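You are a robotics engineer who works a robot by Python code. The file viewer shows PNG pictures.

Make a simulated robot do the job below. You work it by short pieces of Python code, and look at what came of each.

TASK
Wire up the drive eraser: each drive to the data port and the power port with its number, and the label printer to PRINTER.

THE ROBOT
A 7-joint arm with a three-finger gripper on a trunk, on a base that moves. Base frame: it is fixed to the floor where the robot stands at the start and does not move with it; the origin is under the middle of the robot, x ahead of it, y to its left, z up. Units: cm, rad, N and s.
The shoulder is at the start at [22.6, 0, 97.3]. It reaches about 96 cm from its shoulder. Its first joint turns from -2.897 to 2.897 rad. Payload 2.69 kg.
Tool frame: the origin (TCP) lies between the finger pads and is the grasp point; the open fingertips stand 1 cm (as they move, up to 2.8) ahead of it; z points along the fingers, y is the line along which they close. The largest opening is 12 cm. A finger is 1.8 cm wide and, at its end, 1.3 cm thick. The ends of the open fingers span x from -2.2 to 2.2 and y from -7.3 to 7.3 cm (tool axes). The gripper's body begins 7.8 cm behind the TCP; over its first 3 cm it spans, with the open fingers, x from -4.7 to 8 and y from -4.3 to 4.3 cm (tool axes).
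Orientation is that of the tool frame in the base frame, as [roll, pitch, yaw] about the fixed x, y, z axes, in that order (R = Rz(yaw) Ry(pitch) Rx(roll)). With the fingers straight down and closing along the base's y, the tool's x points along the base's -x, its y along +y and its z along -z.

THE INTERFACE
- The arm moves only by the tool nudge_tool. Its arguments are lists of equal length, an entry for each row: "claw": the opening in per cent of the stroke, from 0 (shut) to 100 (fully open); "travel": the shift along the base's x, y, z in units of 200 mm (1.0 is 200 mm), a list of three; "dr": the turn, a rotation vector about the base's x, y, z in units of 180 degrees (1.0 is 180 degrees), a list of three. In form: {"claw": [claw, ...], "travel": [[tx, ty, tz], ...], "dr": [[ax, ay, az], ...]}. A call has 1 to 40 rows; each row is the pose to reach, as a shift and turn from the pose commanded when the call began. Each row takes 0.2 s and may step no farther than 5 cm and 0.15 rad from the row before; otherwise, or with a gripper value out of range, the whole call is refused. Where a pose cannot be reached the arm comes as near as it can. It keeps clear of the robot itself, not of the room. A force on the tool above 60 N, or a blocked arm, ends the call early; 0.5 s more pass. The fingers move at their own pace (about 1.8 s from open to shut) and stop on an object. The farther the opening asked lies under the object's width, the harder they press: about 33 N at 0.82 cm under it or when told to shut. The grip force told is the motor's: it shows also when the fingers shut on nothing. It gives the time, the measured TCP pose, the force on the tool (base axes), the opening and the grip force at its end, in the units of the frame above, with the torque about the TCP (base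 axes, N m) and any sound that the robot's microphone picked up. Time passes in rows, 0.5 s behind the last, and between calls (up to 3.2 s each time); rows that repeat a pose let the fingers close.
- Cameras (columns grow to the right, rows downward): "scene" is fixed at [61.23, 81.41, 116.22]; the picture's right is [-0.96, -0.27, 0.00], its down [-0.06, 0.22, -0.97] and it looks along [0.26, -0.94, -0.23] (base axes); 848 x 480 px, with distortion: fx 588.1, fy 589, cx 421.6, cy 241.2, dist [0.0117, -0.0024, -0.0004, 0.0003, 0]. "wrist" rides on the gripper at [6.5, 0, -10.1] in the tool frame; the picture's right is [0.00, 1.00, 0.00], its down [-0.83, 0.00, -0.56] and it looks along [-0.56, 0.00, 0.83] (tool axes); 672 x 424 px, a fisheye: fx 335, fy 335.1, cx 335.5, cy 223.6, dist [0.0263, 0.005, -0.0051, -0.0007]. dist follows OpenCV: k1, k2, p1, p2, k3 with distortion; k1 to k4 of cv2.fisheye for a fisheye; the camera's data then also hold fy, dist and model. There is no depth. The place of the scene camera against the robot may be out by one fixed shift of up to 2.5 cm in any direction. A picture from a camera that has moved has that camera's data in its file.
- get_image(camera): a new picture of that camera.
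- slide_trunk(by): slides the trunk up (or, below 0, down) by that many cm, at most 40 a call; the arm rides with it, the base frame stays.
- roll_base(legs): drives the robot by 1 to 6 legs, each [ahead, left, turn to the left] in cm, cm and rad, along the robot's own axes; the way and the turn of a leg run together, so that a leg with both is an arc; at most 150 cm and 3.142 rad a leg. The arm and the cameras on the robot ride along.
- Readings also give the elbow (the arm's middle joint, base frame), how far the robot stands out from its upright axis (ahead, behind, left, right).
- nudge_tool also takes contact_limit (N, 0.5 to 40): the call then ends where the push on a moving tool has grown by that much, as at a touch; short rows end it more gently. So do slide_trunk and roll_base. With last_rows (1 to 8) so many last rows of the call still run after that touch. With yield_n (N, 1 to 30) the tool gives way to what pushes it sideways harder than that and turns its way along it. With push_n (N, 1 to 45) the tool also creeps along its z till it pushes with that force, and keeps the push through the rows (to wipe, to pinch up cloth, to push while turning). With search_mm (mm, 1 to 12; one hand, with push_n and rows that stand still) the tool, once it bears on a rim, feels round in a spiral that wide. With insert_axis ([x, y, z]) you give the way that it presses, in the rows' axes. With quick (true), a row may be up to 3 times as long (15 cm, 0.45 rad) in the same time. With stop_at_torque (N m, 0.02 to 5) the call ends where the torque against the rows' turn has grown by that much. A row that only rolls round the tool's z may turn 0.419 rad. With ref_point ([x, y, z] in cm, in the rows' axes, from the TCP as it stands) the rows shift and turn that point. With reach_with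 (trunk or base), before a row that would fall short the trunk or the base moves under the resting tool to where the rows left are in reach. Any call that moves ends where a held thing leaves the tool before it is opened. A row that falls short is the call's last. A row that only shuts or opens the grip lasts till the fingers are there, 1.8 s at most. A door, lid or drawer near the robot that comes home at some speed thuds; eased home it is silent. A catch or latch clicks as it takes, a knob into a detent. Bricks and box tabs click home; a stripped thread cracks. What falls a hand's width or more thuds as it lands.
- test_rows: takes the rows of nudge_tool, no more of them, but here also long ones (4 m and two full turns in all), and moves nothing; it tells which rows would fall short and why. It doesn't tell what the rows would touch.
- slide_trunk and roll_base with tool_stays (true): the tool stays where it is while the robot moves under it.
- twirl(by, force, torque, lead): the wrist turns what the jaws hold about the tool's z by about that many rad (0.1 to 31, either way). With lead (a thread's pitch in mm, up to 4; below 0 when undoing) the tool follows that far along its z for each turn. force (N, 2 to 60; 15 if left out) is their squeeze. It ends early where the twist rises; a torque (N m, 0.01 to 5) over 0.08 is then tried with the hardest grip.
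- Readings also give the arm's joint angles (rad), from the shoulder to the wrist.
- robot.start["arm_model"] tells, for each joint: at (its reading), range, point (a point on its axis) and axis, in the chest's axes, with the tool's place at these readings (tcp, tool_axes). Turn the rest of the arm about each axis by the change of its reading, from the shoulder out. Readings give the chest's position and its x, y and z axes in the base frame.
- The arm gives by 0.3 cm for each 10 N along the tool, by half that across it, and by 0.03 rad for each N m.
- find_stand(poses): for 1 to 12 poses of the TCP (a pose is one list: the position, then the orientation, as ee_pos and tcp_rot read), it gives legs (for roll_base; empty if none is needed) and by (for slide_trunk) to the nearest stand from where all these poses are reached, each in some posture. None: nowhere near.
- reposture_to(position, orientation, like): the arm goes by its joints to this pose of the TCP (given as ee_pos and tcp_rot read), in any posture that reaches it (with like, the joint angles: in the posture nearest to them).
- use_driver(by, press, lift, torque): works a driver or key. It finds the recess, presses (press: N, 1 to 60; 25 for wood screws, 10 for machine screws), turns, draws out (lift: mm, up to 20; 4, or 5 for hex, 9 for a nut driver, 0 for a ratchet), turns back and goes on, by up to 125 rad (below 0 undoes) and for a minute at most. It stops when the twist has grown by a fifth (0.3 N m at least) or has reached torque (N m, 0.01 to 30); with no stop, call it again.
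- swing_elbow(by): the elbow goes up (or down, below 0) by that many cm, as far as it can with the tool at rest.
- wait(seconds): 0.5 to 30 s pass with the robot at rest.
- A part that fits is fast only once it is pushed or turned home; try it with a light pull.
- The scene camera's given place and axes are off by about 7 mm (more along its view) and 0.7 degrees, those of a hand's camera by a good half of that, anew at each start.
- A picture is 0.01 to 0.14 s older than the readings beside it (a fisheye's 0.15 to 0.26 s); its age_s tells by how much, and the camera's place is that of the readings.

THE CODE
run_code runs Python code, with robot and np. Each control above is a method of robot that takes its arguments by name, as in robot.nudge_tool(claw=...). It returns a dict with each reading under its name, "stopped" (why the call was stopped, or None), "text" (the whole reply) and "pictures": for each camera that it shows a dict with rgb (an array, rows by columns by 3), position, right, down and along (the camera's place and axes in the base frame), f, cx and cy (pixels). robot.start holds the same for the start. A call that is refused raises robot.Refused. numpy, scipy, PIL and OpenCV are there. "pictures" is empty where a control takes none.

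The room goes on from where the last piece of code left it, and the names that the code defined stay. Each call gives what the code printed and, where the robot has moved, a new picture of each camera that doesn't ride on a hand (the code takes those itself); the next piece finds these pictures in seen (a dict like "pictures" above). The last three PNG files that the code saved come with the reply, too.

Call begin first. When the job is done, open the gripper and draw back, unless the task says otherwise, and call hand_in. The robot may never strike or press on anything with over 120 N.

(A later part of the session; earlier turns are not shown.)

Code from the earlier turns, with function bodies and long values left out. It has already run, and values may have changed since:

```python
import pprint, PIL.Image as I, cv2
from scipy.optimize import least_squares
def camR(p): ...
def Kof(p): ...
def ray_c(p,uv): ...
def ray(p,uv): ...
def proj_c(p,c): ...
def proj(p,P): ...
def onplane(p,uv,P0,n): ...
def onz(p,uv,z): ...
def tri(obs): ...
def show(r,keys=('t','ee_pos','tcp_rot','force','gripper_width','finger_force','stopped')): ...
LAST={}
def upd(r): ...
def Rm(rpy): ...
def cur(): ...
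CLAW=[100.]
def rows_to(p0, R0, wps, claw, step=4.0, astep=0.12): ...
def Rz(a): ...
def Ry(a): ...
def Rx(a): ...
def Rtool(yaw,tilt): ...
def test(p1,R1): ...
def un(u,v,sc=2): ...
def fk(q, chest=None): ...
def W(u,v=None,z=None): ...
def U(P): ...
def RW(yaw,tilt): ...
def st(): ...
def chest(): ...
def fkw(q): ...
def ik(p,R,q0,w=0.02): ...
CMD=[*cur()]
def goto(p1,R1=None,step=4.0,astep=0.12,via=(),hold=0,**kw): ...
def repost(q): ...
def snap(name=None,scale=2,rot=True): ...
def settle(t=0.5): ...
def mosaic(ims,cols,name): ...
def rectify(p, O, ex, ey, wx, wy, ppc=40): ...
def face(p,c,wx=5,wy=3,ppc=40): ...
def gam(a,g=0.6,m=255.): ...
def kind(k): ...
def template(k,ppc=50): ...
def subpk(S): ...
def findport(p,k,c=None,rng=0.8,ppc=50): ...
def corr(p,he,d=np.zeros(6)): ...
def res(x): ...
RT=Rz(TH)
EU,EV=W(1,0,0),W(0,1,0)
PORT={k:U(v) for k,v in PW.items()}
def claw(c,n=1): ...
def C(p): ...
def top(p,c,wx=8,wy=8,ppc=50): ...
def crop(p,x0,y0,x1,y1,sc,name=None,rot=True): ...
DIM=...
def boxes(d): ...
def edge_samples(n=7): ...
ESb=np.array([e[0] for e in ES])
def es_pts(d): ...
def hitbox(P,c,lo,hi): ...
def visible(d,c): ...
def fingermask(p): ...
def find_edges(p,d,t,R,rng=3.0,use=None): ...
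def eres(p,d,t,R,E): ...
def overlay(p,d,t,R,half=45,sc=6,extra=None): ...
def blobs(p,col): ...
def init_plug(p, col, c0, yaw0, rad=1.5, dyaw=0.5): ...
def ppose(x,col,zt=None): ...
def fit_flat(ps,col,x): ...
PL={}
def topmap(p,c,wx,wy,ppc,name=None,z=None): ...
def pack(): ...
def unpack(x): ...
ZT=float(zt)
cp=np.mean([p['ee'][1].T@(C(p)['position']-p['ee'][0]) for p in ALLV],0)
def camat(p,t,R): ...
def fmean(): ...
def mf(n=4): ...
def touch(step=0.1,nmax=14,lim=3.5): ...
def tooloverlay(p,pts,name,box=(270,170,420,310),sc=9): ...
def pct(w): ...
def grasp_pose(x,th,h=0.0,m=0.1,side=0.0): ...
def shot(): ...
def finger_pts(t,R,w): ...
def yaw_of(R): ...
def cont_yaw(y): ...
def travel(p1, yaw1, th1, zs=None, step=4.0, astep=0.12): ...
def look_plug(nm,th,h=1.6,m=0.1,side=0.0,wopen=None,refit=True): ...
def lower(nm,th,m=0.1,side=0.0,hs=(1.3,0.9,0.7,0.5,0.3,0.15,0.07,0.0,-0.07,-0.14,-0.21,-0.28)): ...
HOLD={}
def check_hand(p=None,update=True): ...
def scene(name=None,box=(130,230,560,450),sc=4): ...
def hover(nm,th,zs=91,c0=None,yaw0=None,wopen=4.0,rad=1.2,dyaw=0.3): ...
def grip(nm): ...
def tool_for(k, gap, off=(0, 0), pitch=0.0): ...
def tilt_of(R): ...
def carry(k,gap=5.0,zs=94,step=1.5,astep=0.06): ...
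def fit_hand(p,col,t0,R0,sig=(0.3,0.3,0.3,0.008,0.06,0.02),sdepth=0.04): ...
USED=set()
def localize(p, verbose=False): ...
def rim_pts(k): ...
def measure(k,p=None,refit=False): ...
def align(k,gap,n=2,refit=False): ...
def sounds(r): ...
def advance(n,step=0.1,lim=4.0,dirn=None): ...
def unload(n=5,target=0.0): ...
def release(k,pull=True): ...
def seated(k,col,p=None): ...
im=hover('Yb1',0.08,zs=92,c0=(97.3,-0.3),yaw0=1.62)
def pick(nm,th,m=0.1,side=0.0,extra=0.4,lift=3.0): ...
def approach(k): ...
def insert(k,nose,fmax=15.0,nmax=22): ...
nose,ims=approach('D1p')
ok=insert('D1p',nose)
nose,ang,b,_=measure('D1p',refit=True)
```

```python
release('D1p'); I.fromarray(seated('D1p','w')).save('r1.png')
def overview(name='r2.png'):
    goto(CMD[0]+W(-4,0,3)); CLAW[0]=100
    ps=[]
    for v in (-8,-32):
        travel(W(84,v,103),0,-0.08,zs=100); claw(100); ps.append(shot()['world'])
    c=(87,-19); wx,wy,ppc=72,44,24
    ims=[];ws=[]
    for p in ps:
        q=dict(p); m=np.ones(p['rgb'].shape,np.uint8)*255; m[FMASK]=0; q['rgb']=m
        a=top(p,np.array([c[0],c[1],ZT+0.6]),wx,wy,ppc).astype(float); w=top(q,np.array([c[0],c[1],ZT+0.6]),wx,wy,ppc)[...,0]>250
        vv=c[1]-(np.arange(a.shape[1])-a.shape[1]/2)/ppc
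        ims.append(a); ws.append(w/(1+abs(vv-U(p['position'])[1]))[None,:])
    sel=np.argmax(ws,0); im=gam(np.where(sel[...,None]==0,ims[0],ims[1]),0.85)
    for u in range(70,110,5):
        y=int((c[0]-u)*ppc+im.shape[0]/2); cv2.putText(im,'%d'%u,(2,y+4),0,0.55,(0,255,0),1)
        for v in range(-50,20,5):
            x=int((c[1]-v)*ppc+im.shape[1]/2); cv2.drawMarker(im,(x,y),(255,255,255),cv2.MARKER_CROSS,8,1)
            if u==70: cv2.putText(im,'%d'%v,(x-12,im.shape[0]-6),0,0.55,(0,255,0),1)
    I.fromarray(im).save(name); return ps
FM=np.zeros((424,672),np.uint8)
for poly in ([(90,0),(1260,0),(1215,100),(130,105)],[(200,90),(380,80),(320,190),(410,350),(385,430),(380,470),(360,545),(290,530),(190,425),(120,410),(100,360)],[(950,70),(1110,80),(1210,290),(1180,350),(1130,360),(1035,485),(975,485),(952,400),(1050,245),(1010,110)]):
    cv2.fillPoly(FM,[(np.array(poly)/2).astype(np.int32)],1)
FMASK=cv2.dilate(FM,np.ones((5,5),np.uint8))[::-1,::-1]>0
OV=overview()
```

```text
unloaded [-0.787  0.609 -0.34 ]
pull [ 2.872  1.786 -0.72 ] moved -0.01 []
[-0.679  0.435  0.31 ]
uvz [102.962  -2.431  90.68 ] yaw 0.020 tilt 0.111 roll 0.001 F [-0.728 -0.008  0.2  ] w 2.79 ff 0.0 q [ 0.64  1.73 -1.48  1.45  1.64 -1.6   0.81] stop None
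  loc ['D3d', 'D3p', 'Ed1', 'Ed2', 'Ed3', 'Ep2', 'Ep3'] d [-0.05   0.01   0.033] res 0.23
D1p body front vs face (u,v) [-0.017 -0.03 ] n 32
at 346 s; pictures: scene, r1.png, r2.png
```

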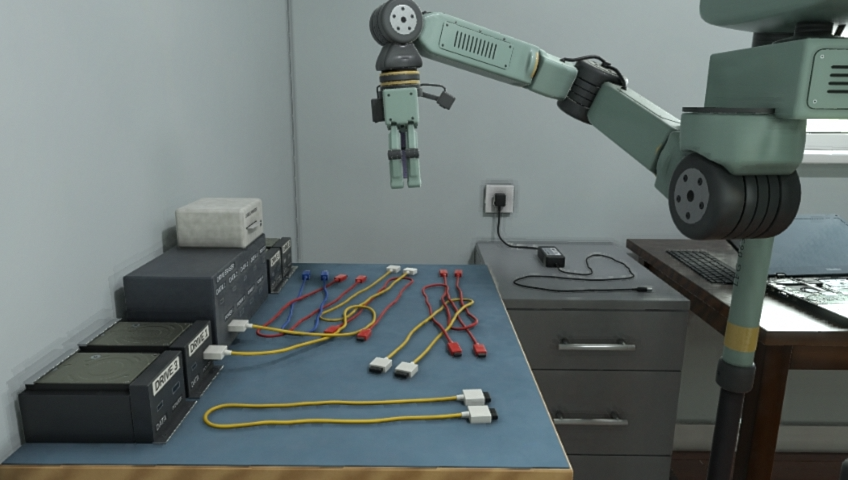

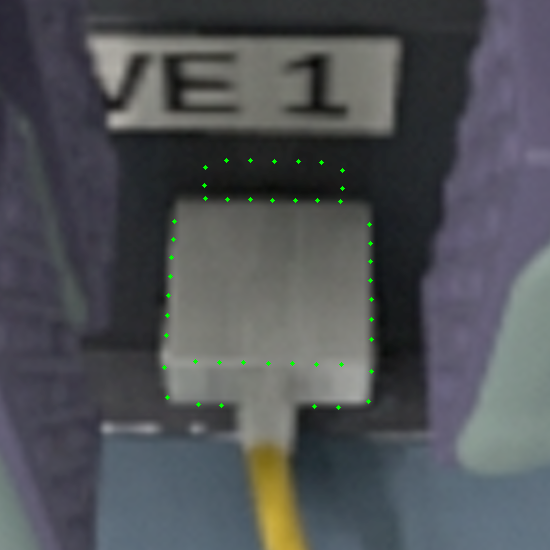

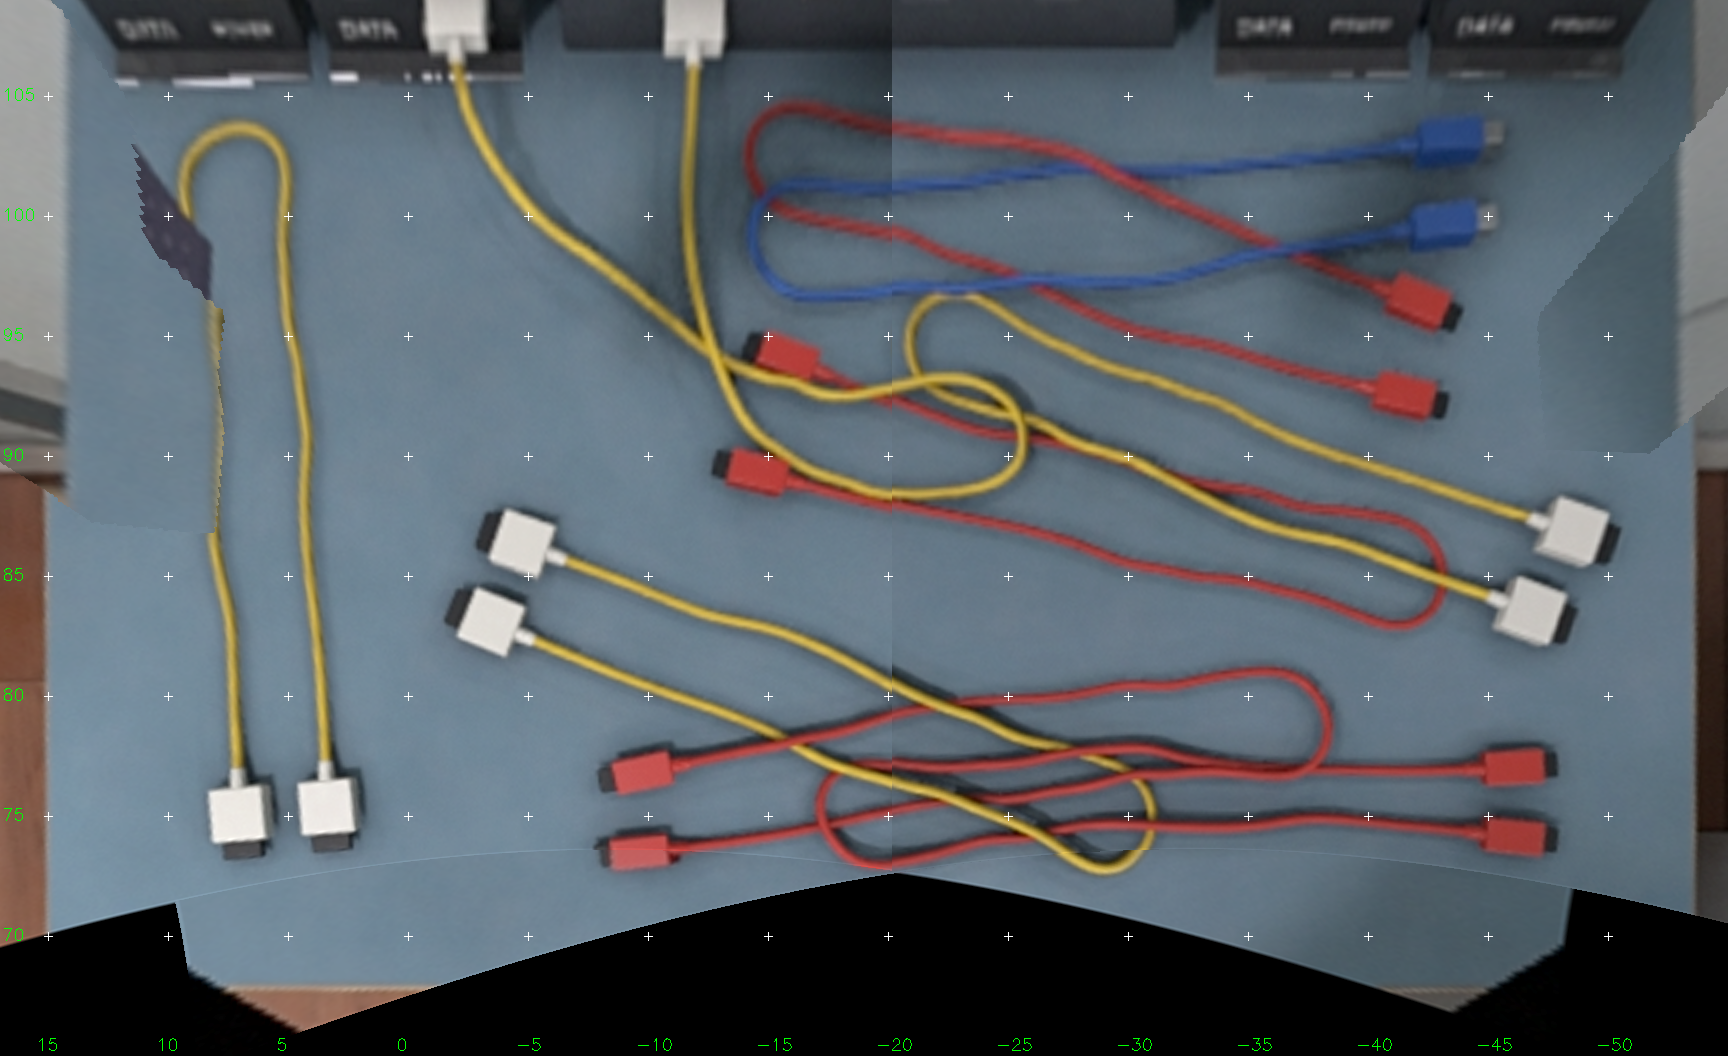

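```python
travel(W(77,-25,91),-1.57,0.0,zs=96); p=shot(); topmap(p['world'],(77,-26),30,16,56,'r1.png',z=ZT+0.4)
travel(W(91,-17,89.5),1.35,0.08,zs=92); p=shot(); crop(p,130,90,550,424,4,'r2.png'); topmap(p['world'],(92,-17),22,14,60,'r3.png',z=ZT+0.6);
```

```text
at 360 s; pictures: scene, r1.png, r2.png, r3.png
```

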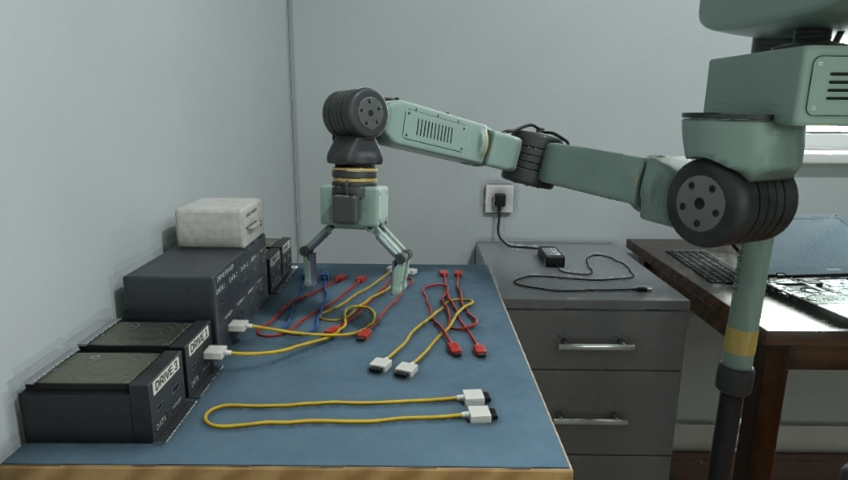

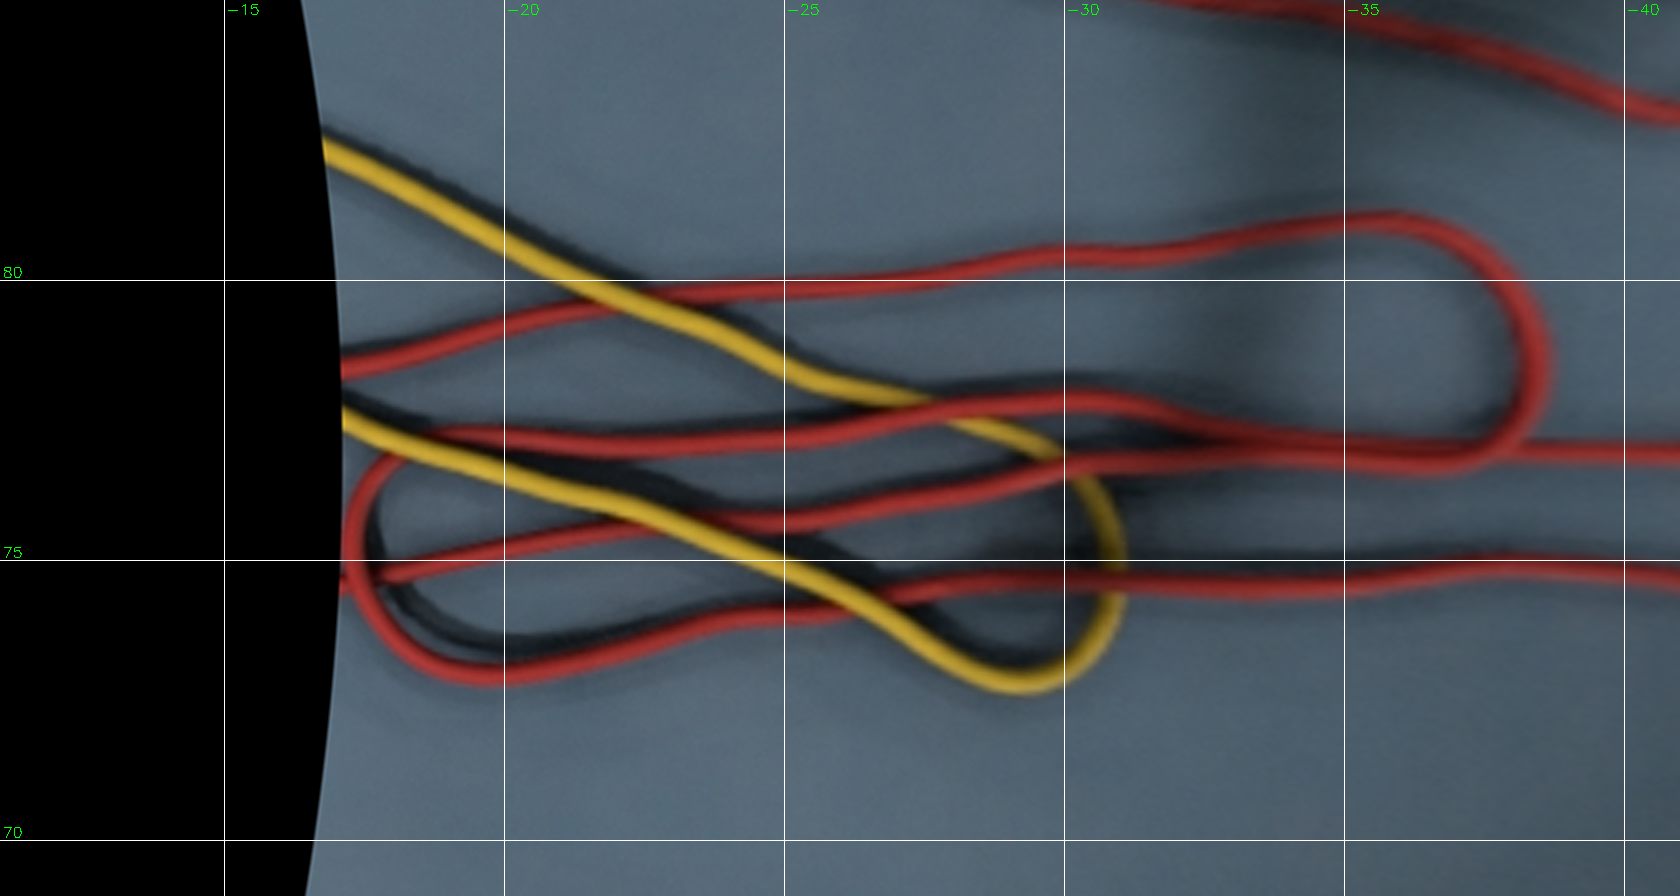

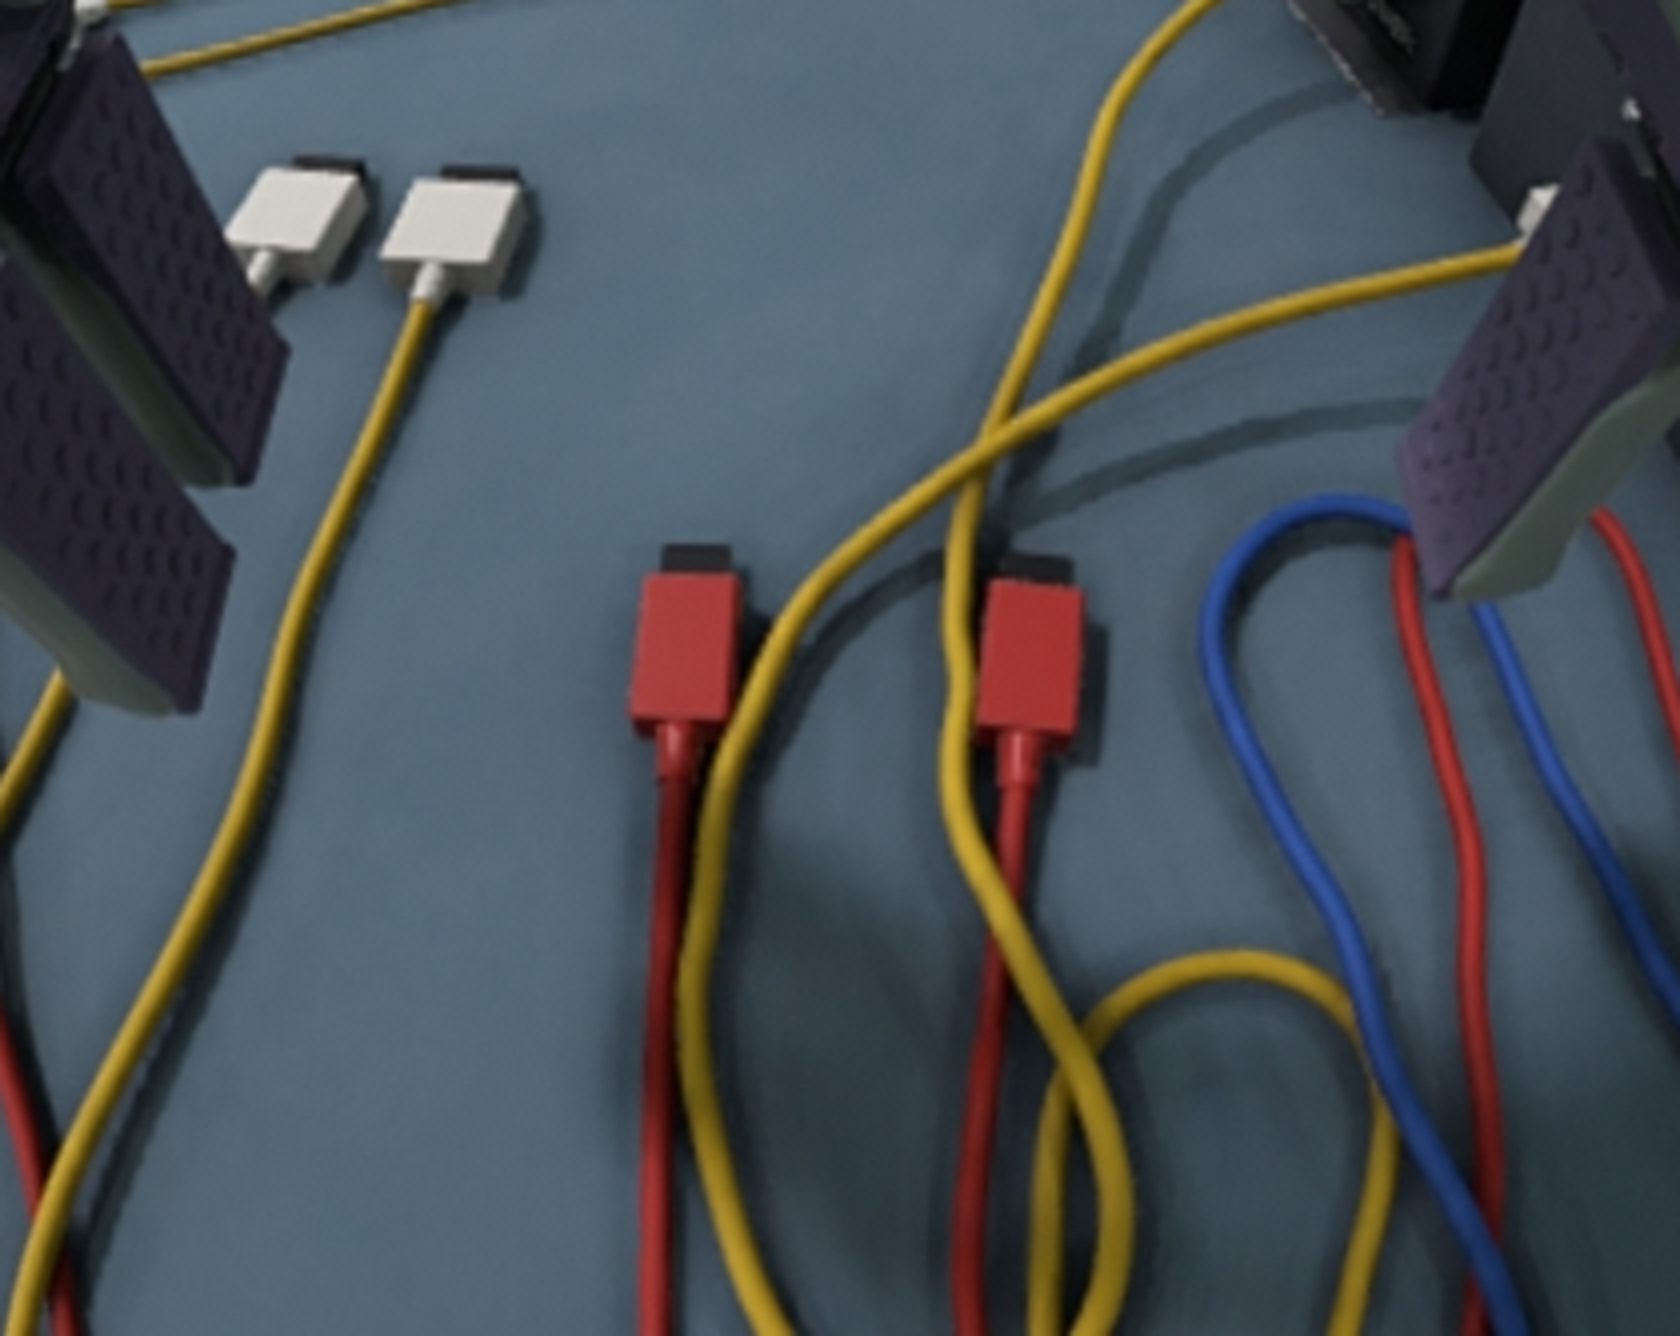

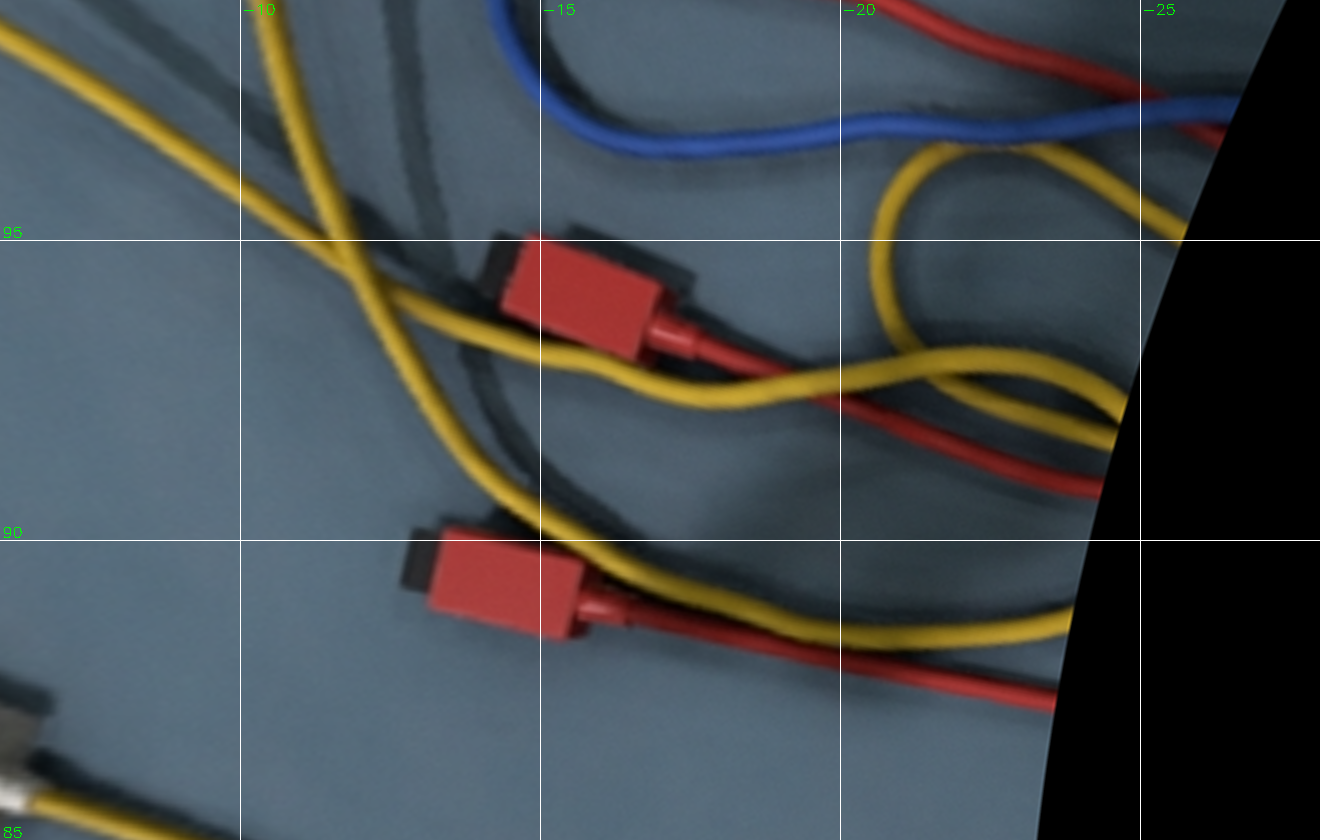

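```python
nm='Ra2'; th=0.08
im=hover(nm,th,zs=90,c0=(89.4,-14.5),yaw0=1.38,wopen=3.0,rad=0.6)
claw(pct(1.8))
x=PL[nm][1]
goto(*grasp_pose(x,th,2.5,-3.3)); goto(*grasp_pose(x,th,1.2,-3.3),step=0.5); print(mf()); p=shot(); a=crop(p,230,150,440,330,4)
goto(*grasp_pose(x,th,0.25,-3.3),step=0.3); print(mf())
goto(*grasp_pose(x,th,0.25,0.1),step=0.3); print(mf()); p=shot(); b=crop(p,230,150,440,330,4)
mosaic([a,b],2,'r1.png'); I.fromarray(im).save('r2.png')
```

```text
Ra2 guess [ 89.627 -13.327   1.38 ] init [ 89.628 -13.145   1.36 ] 0.87 fit [ 89.665 -13.275   1.342] res 0.26 n 39
Ra2 was [ 89.665 -13.275   1.342] now [ 89.671 -13.349   1.335] res 0.27 n 41
uvz [ 89.129 -15.756  86.74 ] yaw 1.342 tilt 0.084 roll 0.007 F [ 0.307 -0.395  0.3  ] w 3.0 ff 0.1 q [ 1.15  1.57 -1.38  1.92  1.69 -1.68 -0.55] stop None
[-0.029  0.008  0.06 ]
[ 0.005 -0.095  0.32 ]
[0.253 0.47  0.59 ]
at 374 s; pictures: scene, r1.png, r2.png
```

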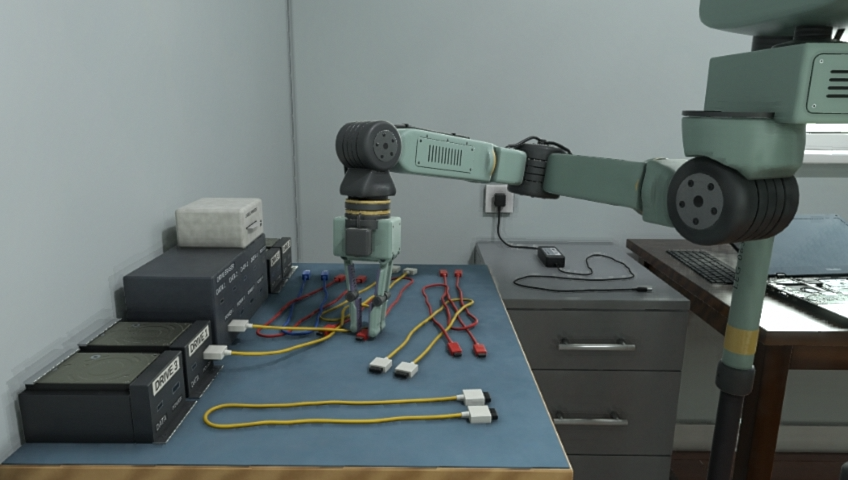

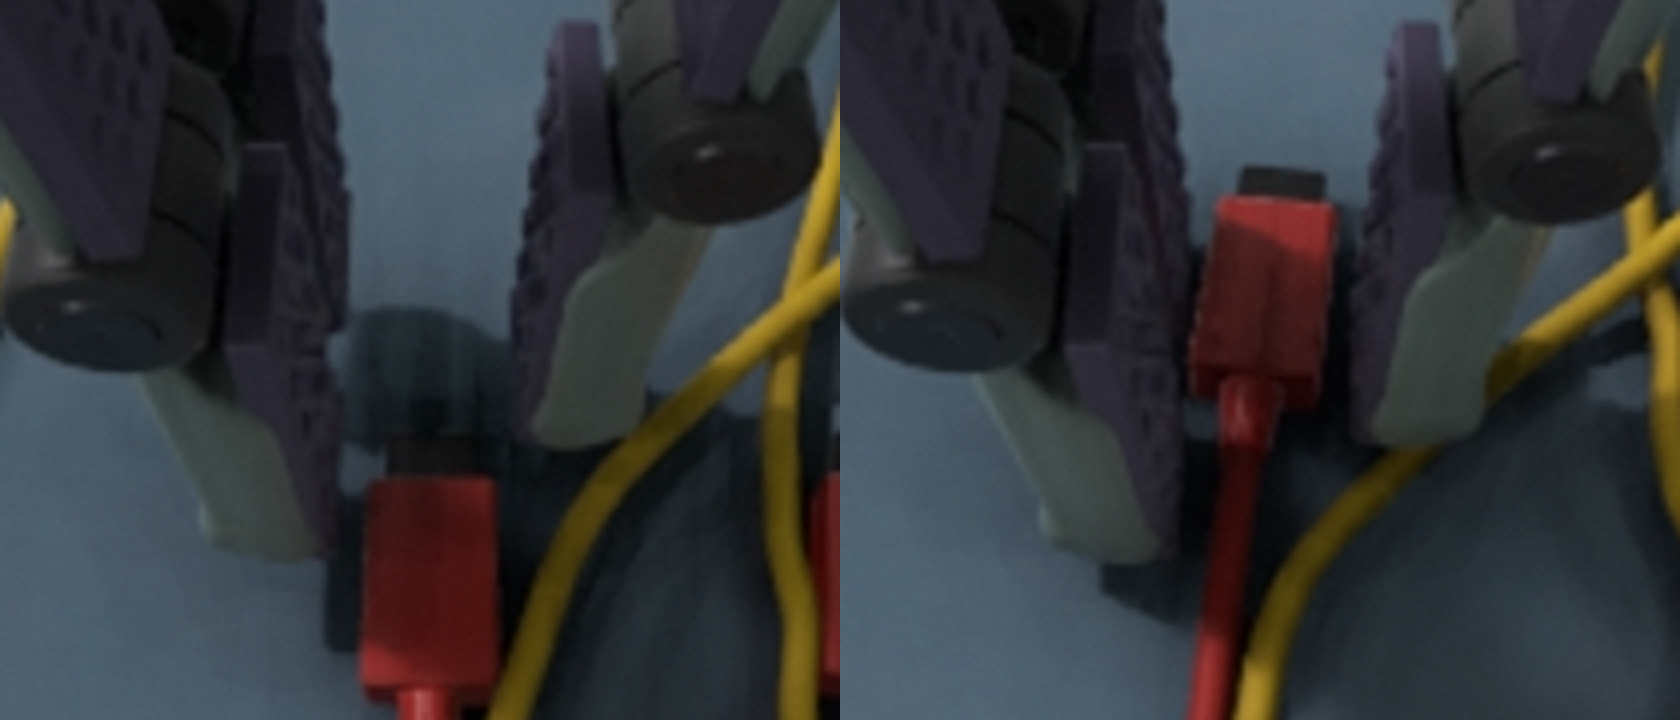

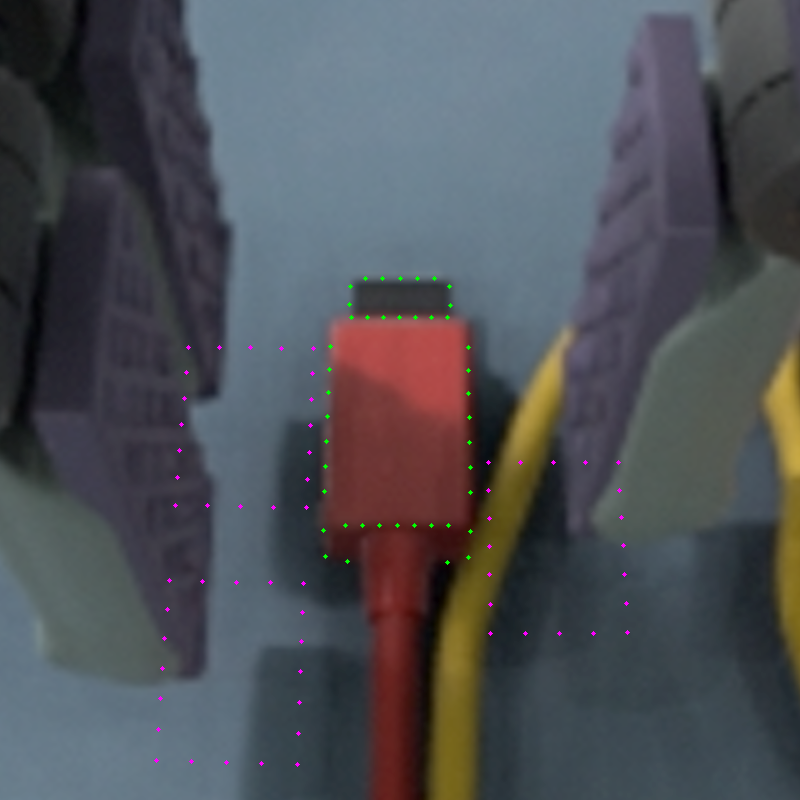

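```python
def pick(nm,th,m=0.1,side=0.0,extra=0.4,lift=3.0,hs=None,hmax=0.25):
    col=PL[nm][0]
    claw(pct(DIM[col]['W']+extra))
    h,f=lower(nm,th,m,side) if hs is None else lower(nm,th,m,side,hs)
    if h>hmax or f==0: 
        goto(CMD[0]+[0,0,0.3]); print('blocked high'); HOLD.clear(); return [look_plug(nm,th,refit=False)[1][125:675,125:675]]*2
    dz=h+f/40
    if dz<0.2: CMD[0]=CMD[0]-[0,0,dz]; dz=0
    goto(*grasp_pose(PL[nm][1],th,dz+0.08,m,side))
    p,im=look_plug(nm,th,m=m,side=side)
    goto(*grasp_pose(PL[nm][1],th,dz+0.04,m,side))
    a=grip(nm)
    goto(CMD[0]+[0,0,0.6],step=0.2); goto(CMD[0]+[0,0,lift-0.6],step=0.5); st(); b=check_hand()
    return [a,b]
p,im=look_plug(nm,th)
mosaic(pick(nm,th,m=0.05,hs=(0.25,0.17,0.1,0.03,-0.04,-0.11,-0.18,-0.25)),2,'r1.png')
```

```text
Ra2 was [ 89.671 -13.349   1.335] now [ 89.729 -13.541   1.242] res 0.26 n 45
touch at h=0.17 [0.268 0.259 1.31 ]
Ra2 was [ 89.729 -13.541   1.242] now [ 89.853 -13.434   1.237] res 0.26 n 37
uvz [ 88.918 -15.771  85.22 ] yaw 1.235 tilt 0.083 roll 0.000 F [0.079 0.289 2.7  ] w 1.38 ff 30.1 q [ 1.16  1.55 -1.41  1.94  1.64 -1.65 -0.44] stop None
gripped [ 89.896 -13.374   1.231] f [ 0.623 -0.222  2.17 ] in tool [-2.414 -0.058  2.846] res 0.16 n 38
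uvz [ 89.123 -15.703  88.16 ] yaw 1.234 tilt 0.083 roll 0.002 F [-0.439 -0.087  0.2  ] w 1.38 ff 30.2 q [ 1.16  1.58 -1.37  1.92  1.69 -1.68 -0.44] stop None
in hand shift [-0.009  0.    -0.015] rot [-0.002 -0.028 -0.006] res 0.32 n 32
at 386 s; pictures: scene, r1.png
```

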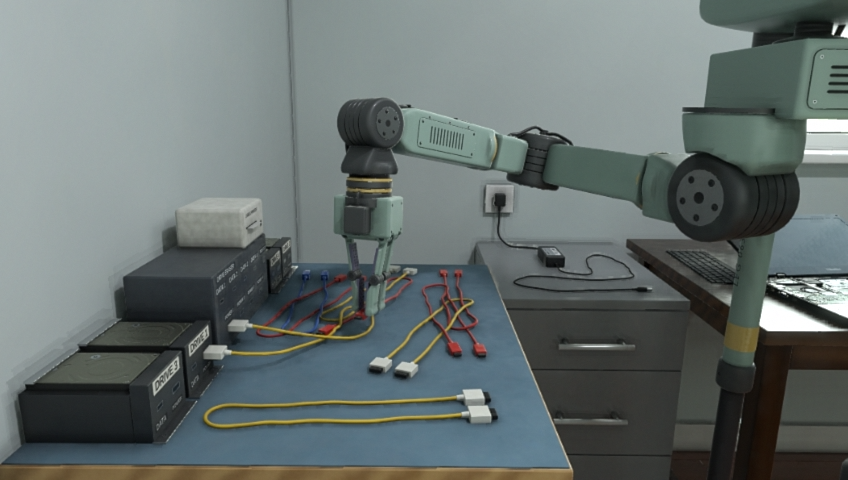

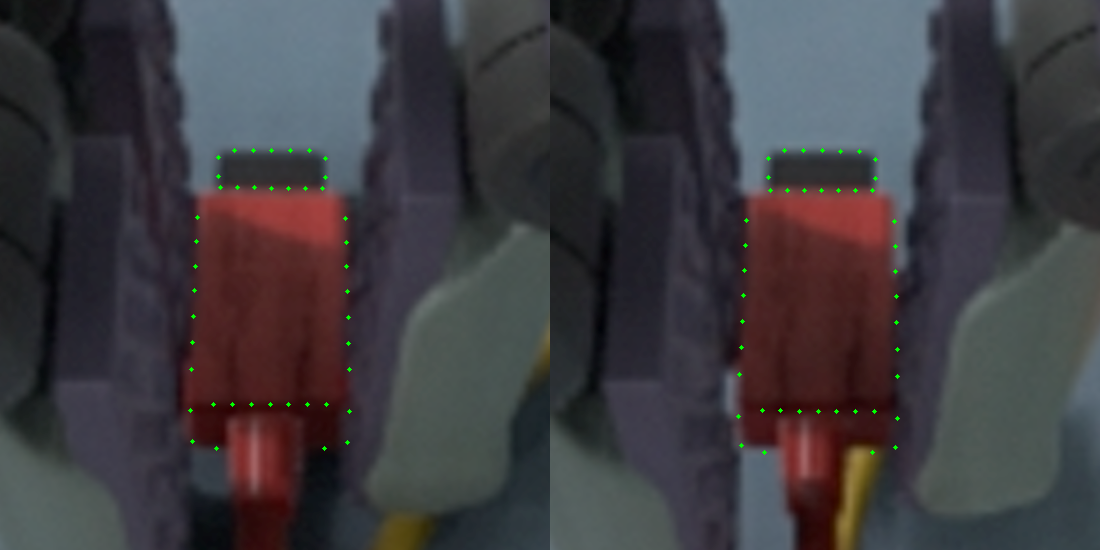

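```python
def check_hand(p=None,update=True,force=False):
    p=p or shot()
    t,R,x,e,n,im=fit_hand(p,HOLD['col'],HOLD['t0'],HOLD['R0'])
    view=HOLD['R0'].T@(HOLD['t0']-cp); view/=np.linalg.norm(view); perp=x[:3]-view*(view@x[:3])
    big=force or abs(x[4])>0.05 or np.hypot(perp[0],perp[2])>0.07
    print('in hand shift',x[:3],'rot',x[3:],'res %.2f n %d'%(e,n),'MOVED' if big else '')
    if update:
        if big: HOLD['t'],HOLD['R']=t,R
        else: HOLD['t']=HOLD['t0']+HOLD['R0']@[0,x[1],0]; HOLD['R']=HOLD['R0']@Rz(x[5])
    return im
def place(nm,u,v,yaw,zs=90,step=1.5):
    d=DIM[HOLD['col']]; x=np.array([u,v,yaw]); tp,Rp=ppose(x,HOLD['col'])
    R=Rp@HOLD['R'].T; t=tp-R@HOLD['t']
    zmin=grasp_pose(x,max(tilt_of(R),0))[0][2]; t[2]=max(t[2],zmin)
    travel(t+[0,0,1.5],yaw_of(R),tilt_of(R),zs=zs,step=step,astep=0.06)
    for h in (0.8,0.4,0.25,0.15):
        goto(t+[0,0,h],R,step=0.4); f=mf()
        if f[2]>1.0: break
    claw(pct(d['W']+0.6),2); goto(CMD[0]+[0,0,2.2],step=0.8); PL[nm]=(HOLD['col'],x); HOLD.clear(); st()
place('Ra2',93.5,-0.5,1.1,zs=89)
im=hover('Ra2',0.07,zs=87,wopen=3.2); I.fromarray(im).save('r1.png')
mosaic(pick('Ra2',0.07,m=0.05),2,'r2.png')
```

```text
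uvz [92.411 -2.575 87.61 ] yaw 1.111 tilt 0.057 roll 0.013 F [ 0.184 -0.465  0.1  ] w 1.91 ff 0.1 q [ 0.82  1.62 -1.41  1.82  1.67 -1.66 -0.09] stop None
Ra2 guess [93.5 -0.5  1.1] init [93.39  -0.463  1.16 ] 0.87 fit [93.411 -0.523  1.173] res 0.19 n 43
Ra2 was [93.411 -0.523  1.173] now [93.481 -0.499  1.149] res 0.31 n 40
uvz [92.374 -2.824 86.78 ] yaw 1.172 tilt 0.076 roll 0.006 F [ 0.666 -0.597 -0.4  ] w 3.19 ff 0.1 q [ 0.83  1.6  -1.42  1.83  1.65 -1.64 -0.15] stop None
touch at h=-0.07 [0.503 0.36  2.21 ]
Ra2 was [93.481 -0.499  1.149] now [93.444 -0.345  1.188] res 0.22 n 36
uvz [92.644 -2.67  84.84 ] yaw 1.187 tilt 0.073 roll 0.006 F [ 0.096 -0.026  0.2  ] w 1.44 ff 31.4 q [ 0.83  1.57 -1.45  1.83  1.62 -1.61 -0.17] stop None
gripped [93.417 -0.411  1.16 ] f [-0.02 -0.15  0.06] in tool [-2.289 -0.048  2.595] res 0.27 n 33
uvz [92.403 -2.604 87.93 ] yaw 1.187 tilt 0.073 roll 0.006 F [-0.579  0.158 -1.2  ] w 1.44 ff 31.5 q [ 0.83  1.64 -1.4   1.82  1.69 -1.65 -0.17] stop None
in hand shift [-0.004  0.008  0.003] rot [-0.002  0.01  -0.002] res 0.26 n 28
at 423 s; pictures: scene, r1.png, r2.png
```

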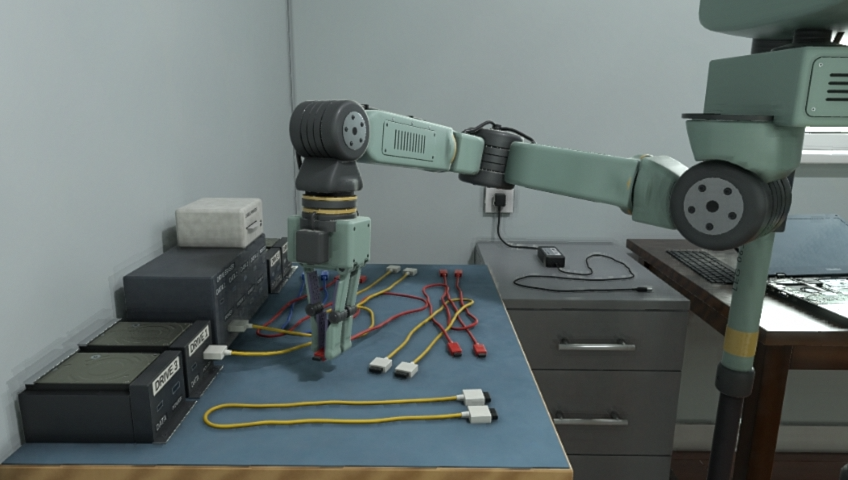

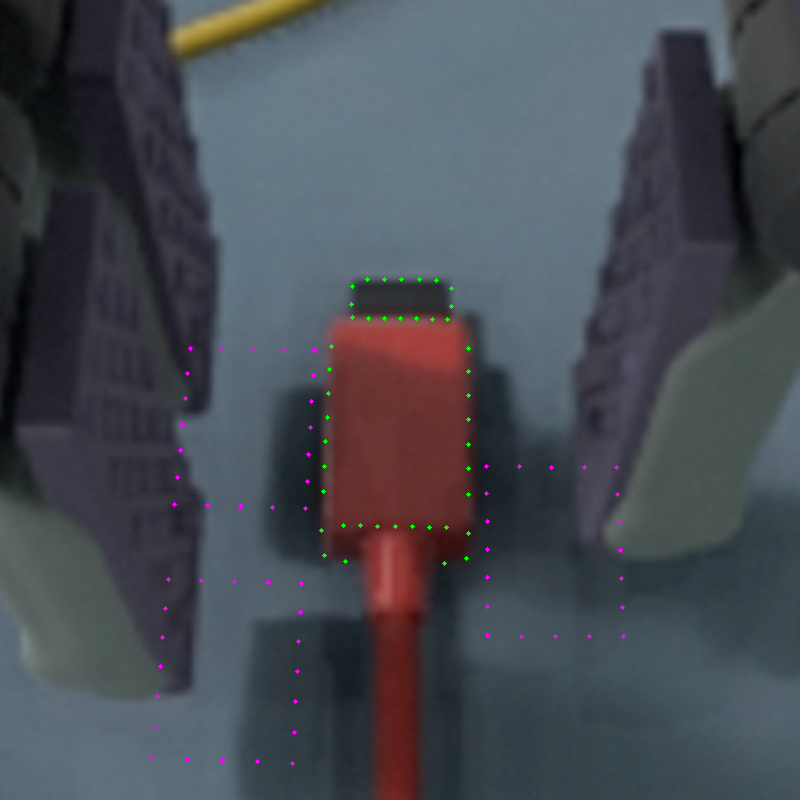

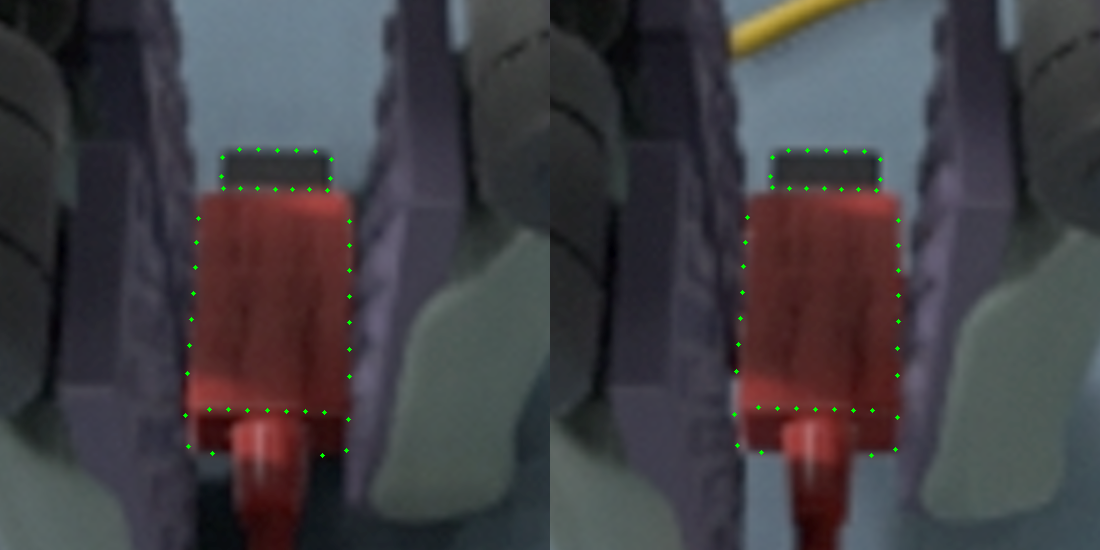

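```python
ZB=-0.05
def insert(k,nose,fmax=15.0,nmax=26,zb=None):
    zb=ZB if zb is None else zb
    goto(CMD[0]-W(0,nose[1]*0.8,(nose[2]-zb)*0.9)); u0=U(cur()[0])[0]-nose[0]; snapd=False; l=DIM[HOLD['col']]['l']
    f=np.zeros(3); log=[]
    for i in range(nmax):
        dv=np.clip(f[1]/70,-.05,.05) if abs(f[1])>0.7 else 0; dz=np.clip(f[2]/35,-.07,.07) if abs(f[2])>0.7 else 0
        r=goto(CMD[0]+W(0.08,dv,dz)); sn=sounds(r); f=mf(4); sn+=sounds(LAST)
        dep=U(cur()[0])[0]-u0
        log.append('%.2f:(%.1f %.1f %.1f)%s'%(dep,*f,sn or ''))
        if any('snap' in x or 'click' in x for x in sn): snapd=True
        if snapd and -f[0]>12: break
        if -f[0]>fmax or (dep<0.1 and -f[0]>8): break
    print(' '.join(log))
    return snapd
def plug_in(k,zs=91,gap=5.0,**kw):
    carry(k,gap=gap,zs=zs)
    nose,ims=approach(k)
    ok=insert(k,nose,**kw); print('SNAP' if ok else 'NO SNAP'); nose,ang,b,_=measure(k,refit=True); ims.append(b)
    if ok:
        col=HOLD['col']; release(k); ims.append(seated(k,col))
    mosaic(ims,2,'r1.png'); return ok
plug_in('D1d',zs=89)
```

```text
uvz [99.13   1.529 88.96 ] yaw 0.030 tilt 0.086 roll 0.006 F [-0.087  0.439 -0.1  ] w 1.44 ff 32.0 q [ 0.62  1.72 -1.48  1.57  1.66 -1.61  0.94] stop None
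F [-0.303 -0.197 -0.3  ]
uvz [99.177  1.547 87.57 ] yaw 0.030 tilt 0.086 roll 0.006 F [ 0.657 -1.009  0.   ] w 1.44 ff 31.9 q [ 0.62  1.7  -1.49  1.58  1.64 -1.59  0.95] stop None
in hand shift [-0.008 -0.017  0.006] rot [0.    0.113 0.016] res 0.31 n 25 MOVED
  loc ['D3d', 'D1d', 'Ed1', 'Ed2', 'Ep2'] d [-0.029  0.01   0.026] res 0.23
  nose-port [-1.627 -0.063 -0.086] ang [0.01  0.106 0.013] tool-cmd [-0.033 -0.057 -0.038]
  loc ['D3d', 'Ed1', 'Ed2', 'Ep2'] d [-0.005 -0.083  0.047] res 0.23
  nose-port [-1.027  0.094 -0.032] ang [-0.003  0.003  0.006] tool-cmd [-0.052  0.022 -0.058]
  loc ['D3d', 'Ed1', 'Ed2', 'Ep2'] d [0.008 0.01  0.084] res 0.06
  nose-port [-0.286  0.01   0.011] ang [-0.003 -0.007 -0.003] tool-cmd [-0.002  0.047 -0.07 ]
  loc ['D3d', 'Ed1', 'Ed2', 'Ep2'] d [ 0.15   0.045 -0.138] res 0.27
  nose-port [-0.206 -0.002 -0.033] ang [-0.003  0.004 -0.002] tool-cmd [ 0.     0.059 -0.09 ]
-0.02:(-0.1 -0.3 -0.2) 0.04:(-0.3 -0.4 -1.4) 0.11:(-1.2 -0.2 -0.5) 0.04:(-1.9 -0.2 -0.4) 0.05:(-2.8 -1.2 -0.3) 0.08:(-3.8 -0.3 -0.3) 0.28:(-5.6 -0.6 -0.5) 0.33:(-7.9 0.5 -0.4) 0.43:(-7.8 -0.5 -0.2) 0.46:(-8.9 -0.2 -0.4) 0.40:(-10.4 0.0 -0.3) 0.42:(-11.1 0.0 -0.2) 0.71:(-8.9 0.1 0.1) 0.71:(-9.0 0.3 -0.2)['heard: snap'] 0.73:(-9.5 -1.5 1.4) 0.74:(-9.0 -1.7 -0.2) 0.76:(-11.7 -0.2 -0.5) 0.77:(-14.0 -0.4 -0.0)
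SNAP
in hand shift [-0.013 -0.029 -0.019] rot [-0.001 -0.001  0.004] res 0.11 n 21 
  loc ['D3d', 'Ed1', 'Ed2', 'Ep2'] d [-0.047  0.005  0.142] res 0.15
  nose-port [ 0.752 -0.021  0.011] ang [-0.004 -0.095 -0.009] tool-cmd [-0.455  0.11  -0.053]
unloaded [-0.482  0.132 -0.5  ]
pull [ 5.575  1.016 -0.14 ] moved -0.02 []
[1.001 1.841 0.17 ]
uvz [102.651   1.437  90.28 ] yaw 0.011 tilt 0.185 roll 0.002 F [-0.07   0.123 -0.7  ] w 2.0 ff 0.0 q [ 0.6   1.74 -1.48  1.51  1.58 -1.56  0.92] stop None
  loc ['D3d', 'Ed1', 'Ed2', 'Ed3', 'Ep2'] d [-0.021  0.053 -0.03 ] res 0.20
D1d body front vs face (u,v) [-0.069 -0.047] n 29
at 477 s; pictures: scene, r1.png
```

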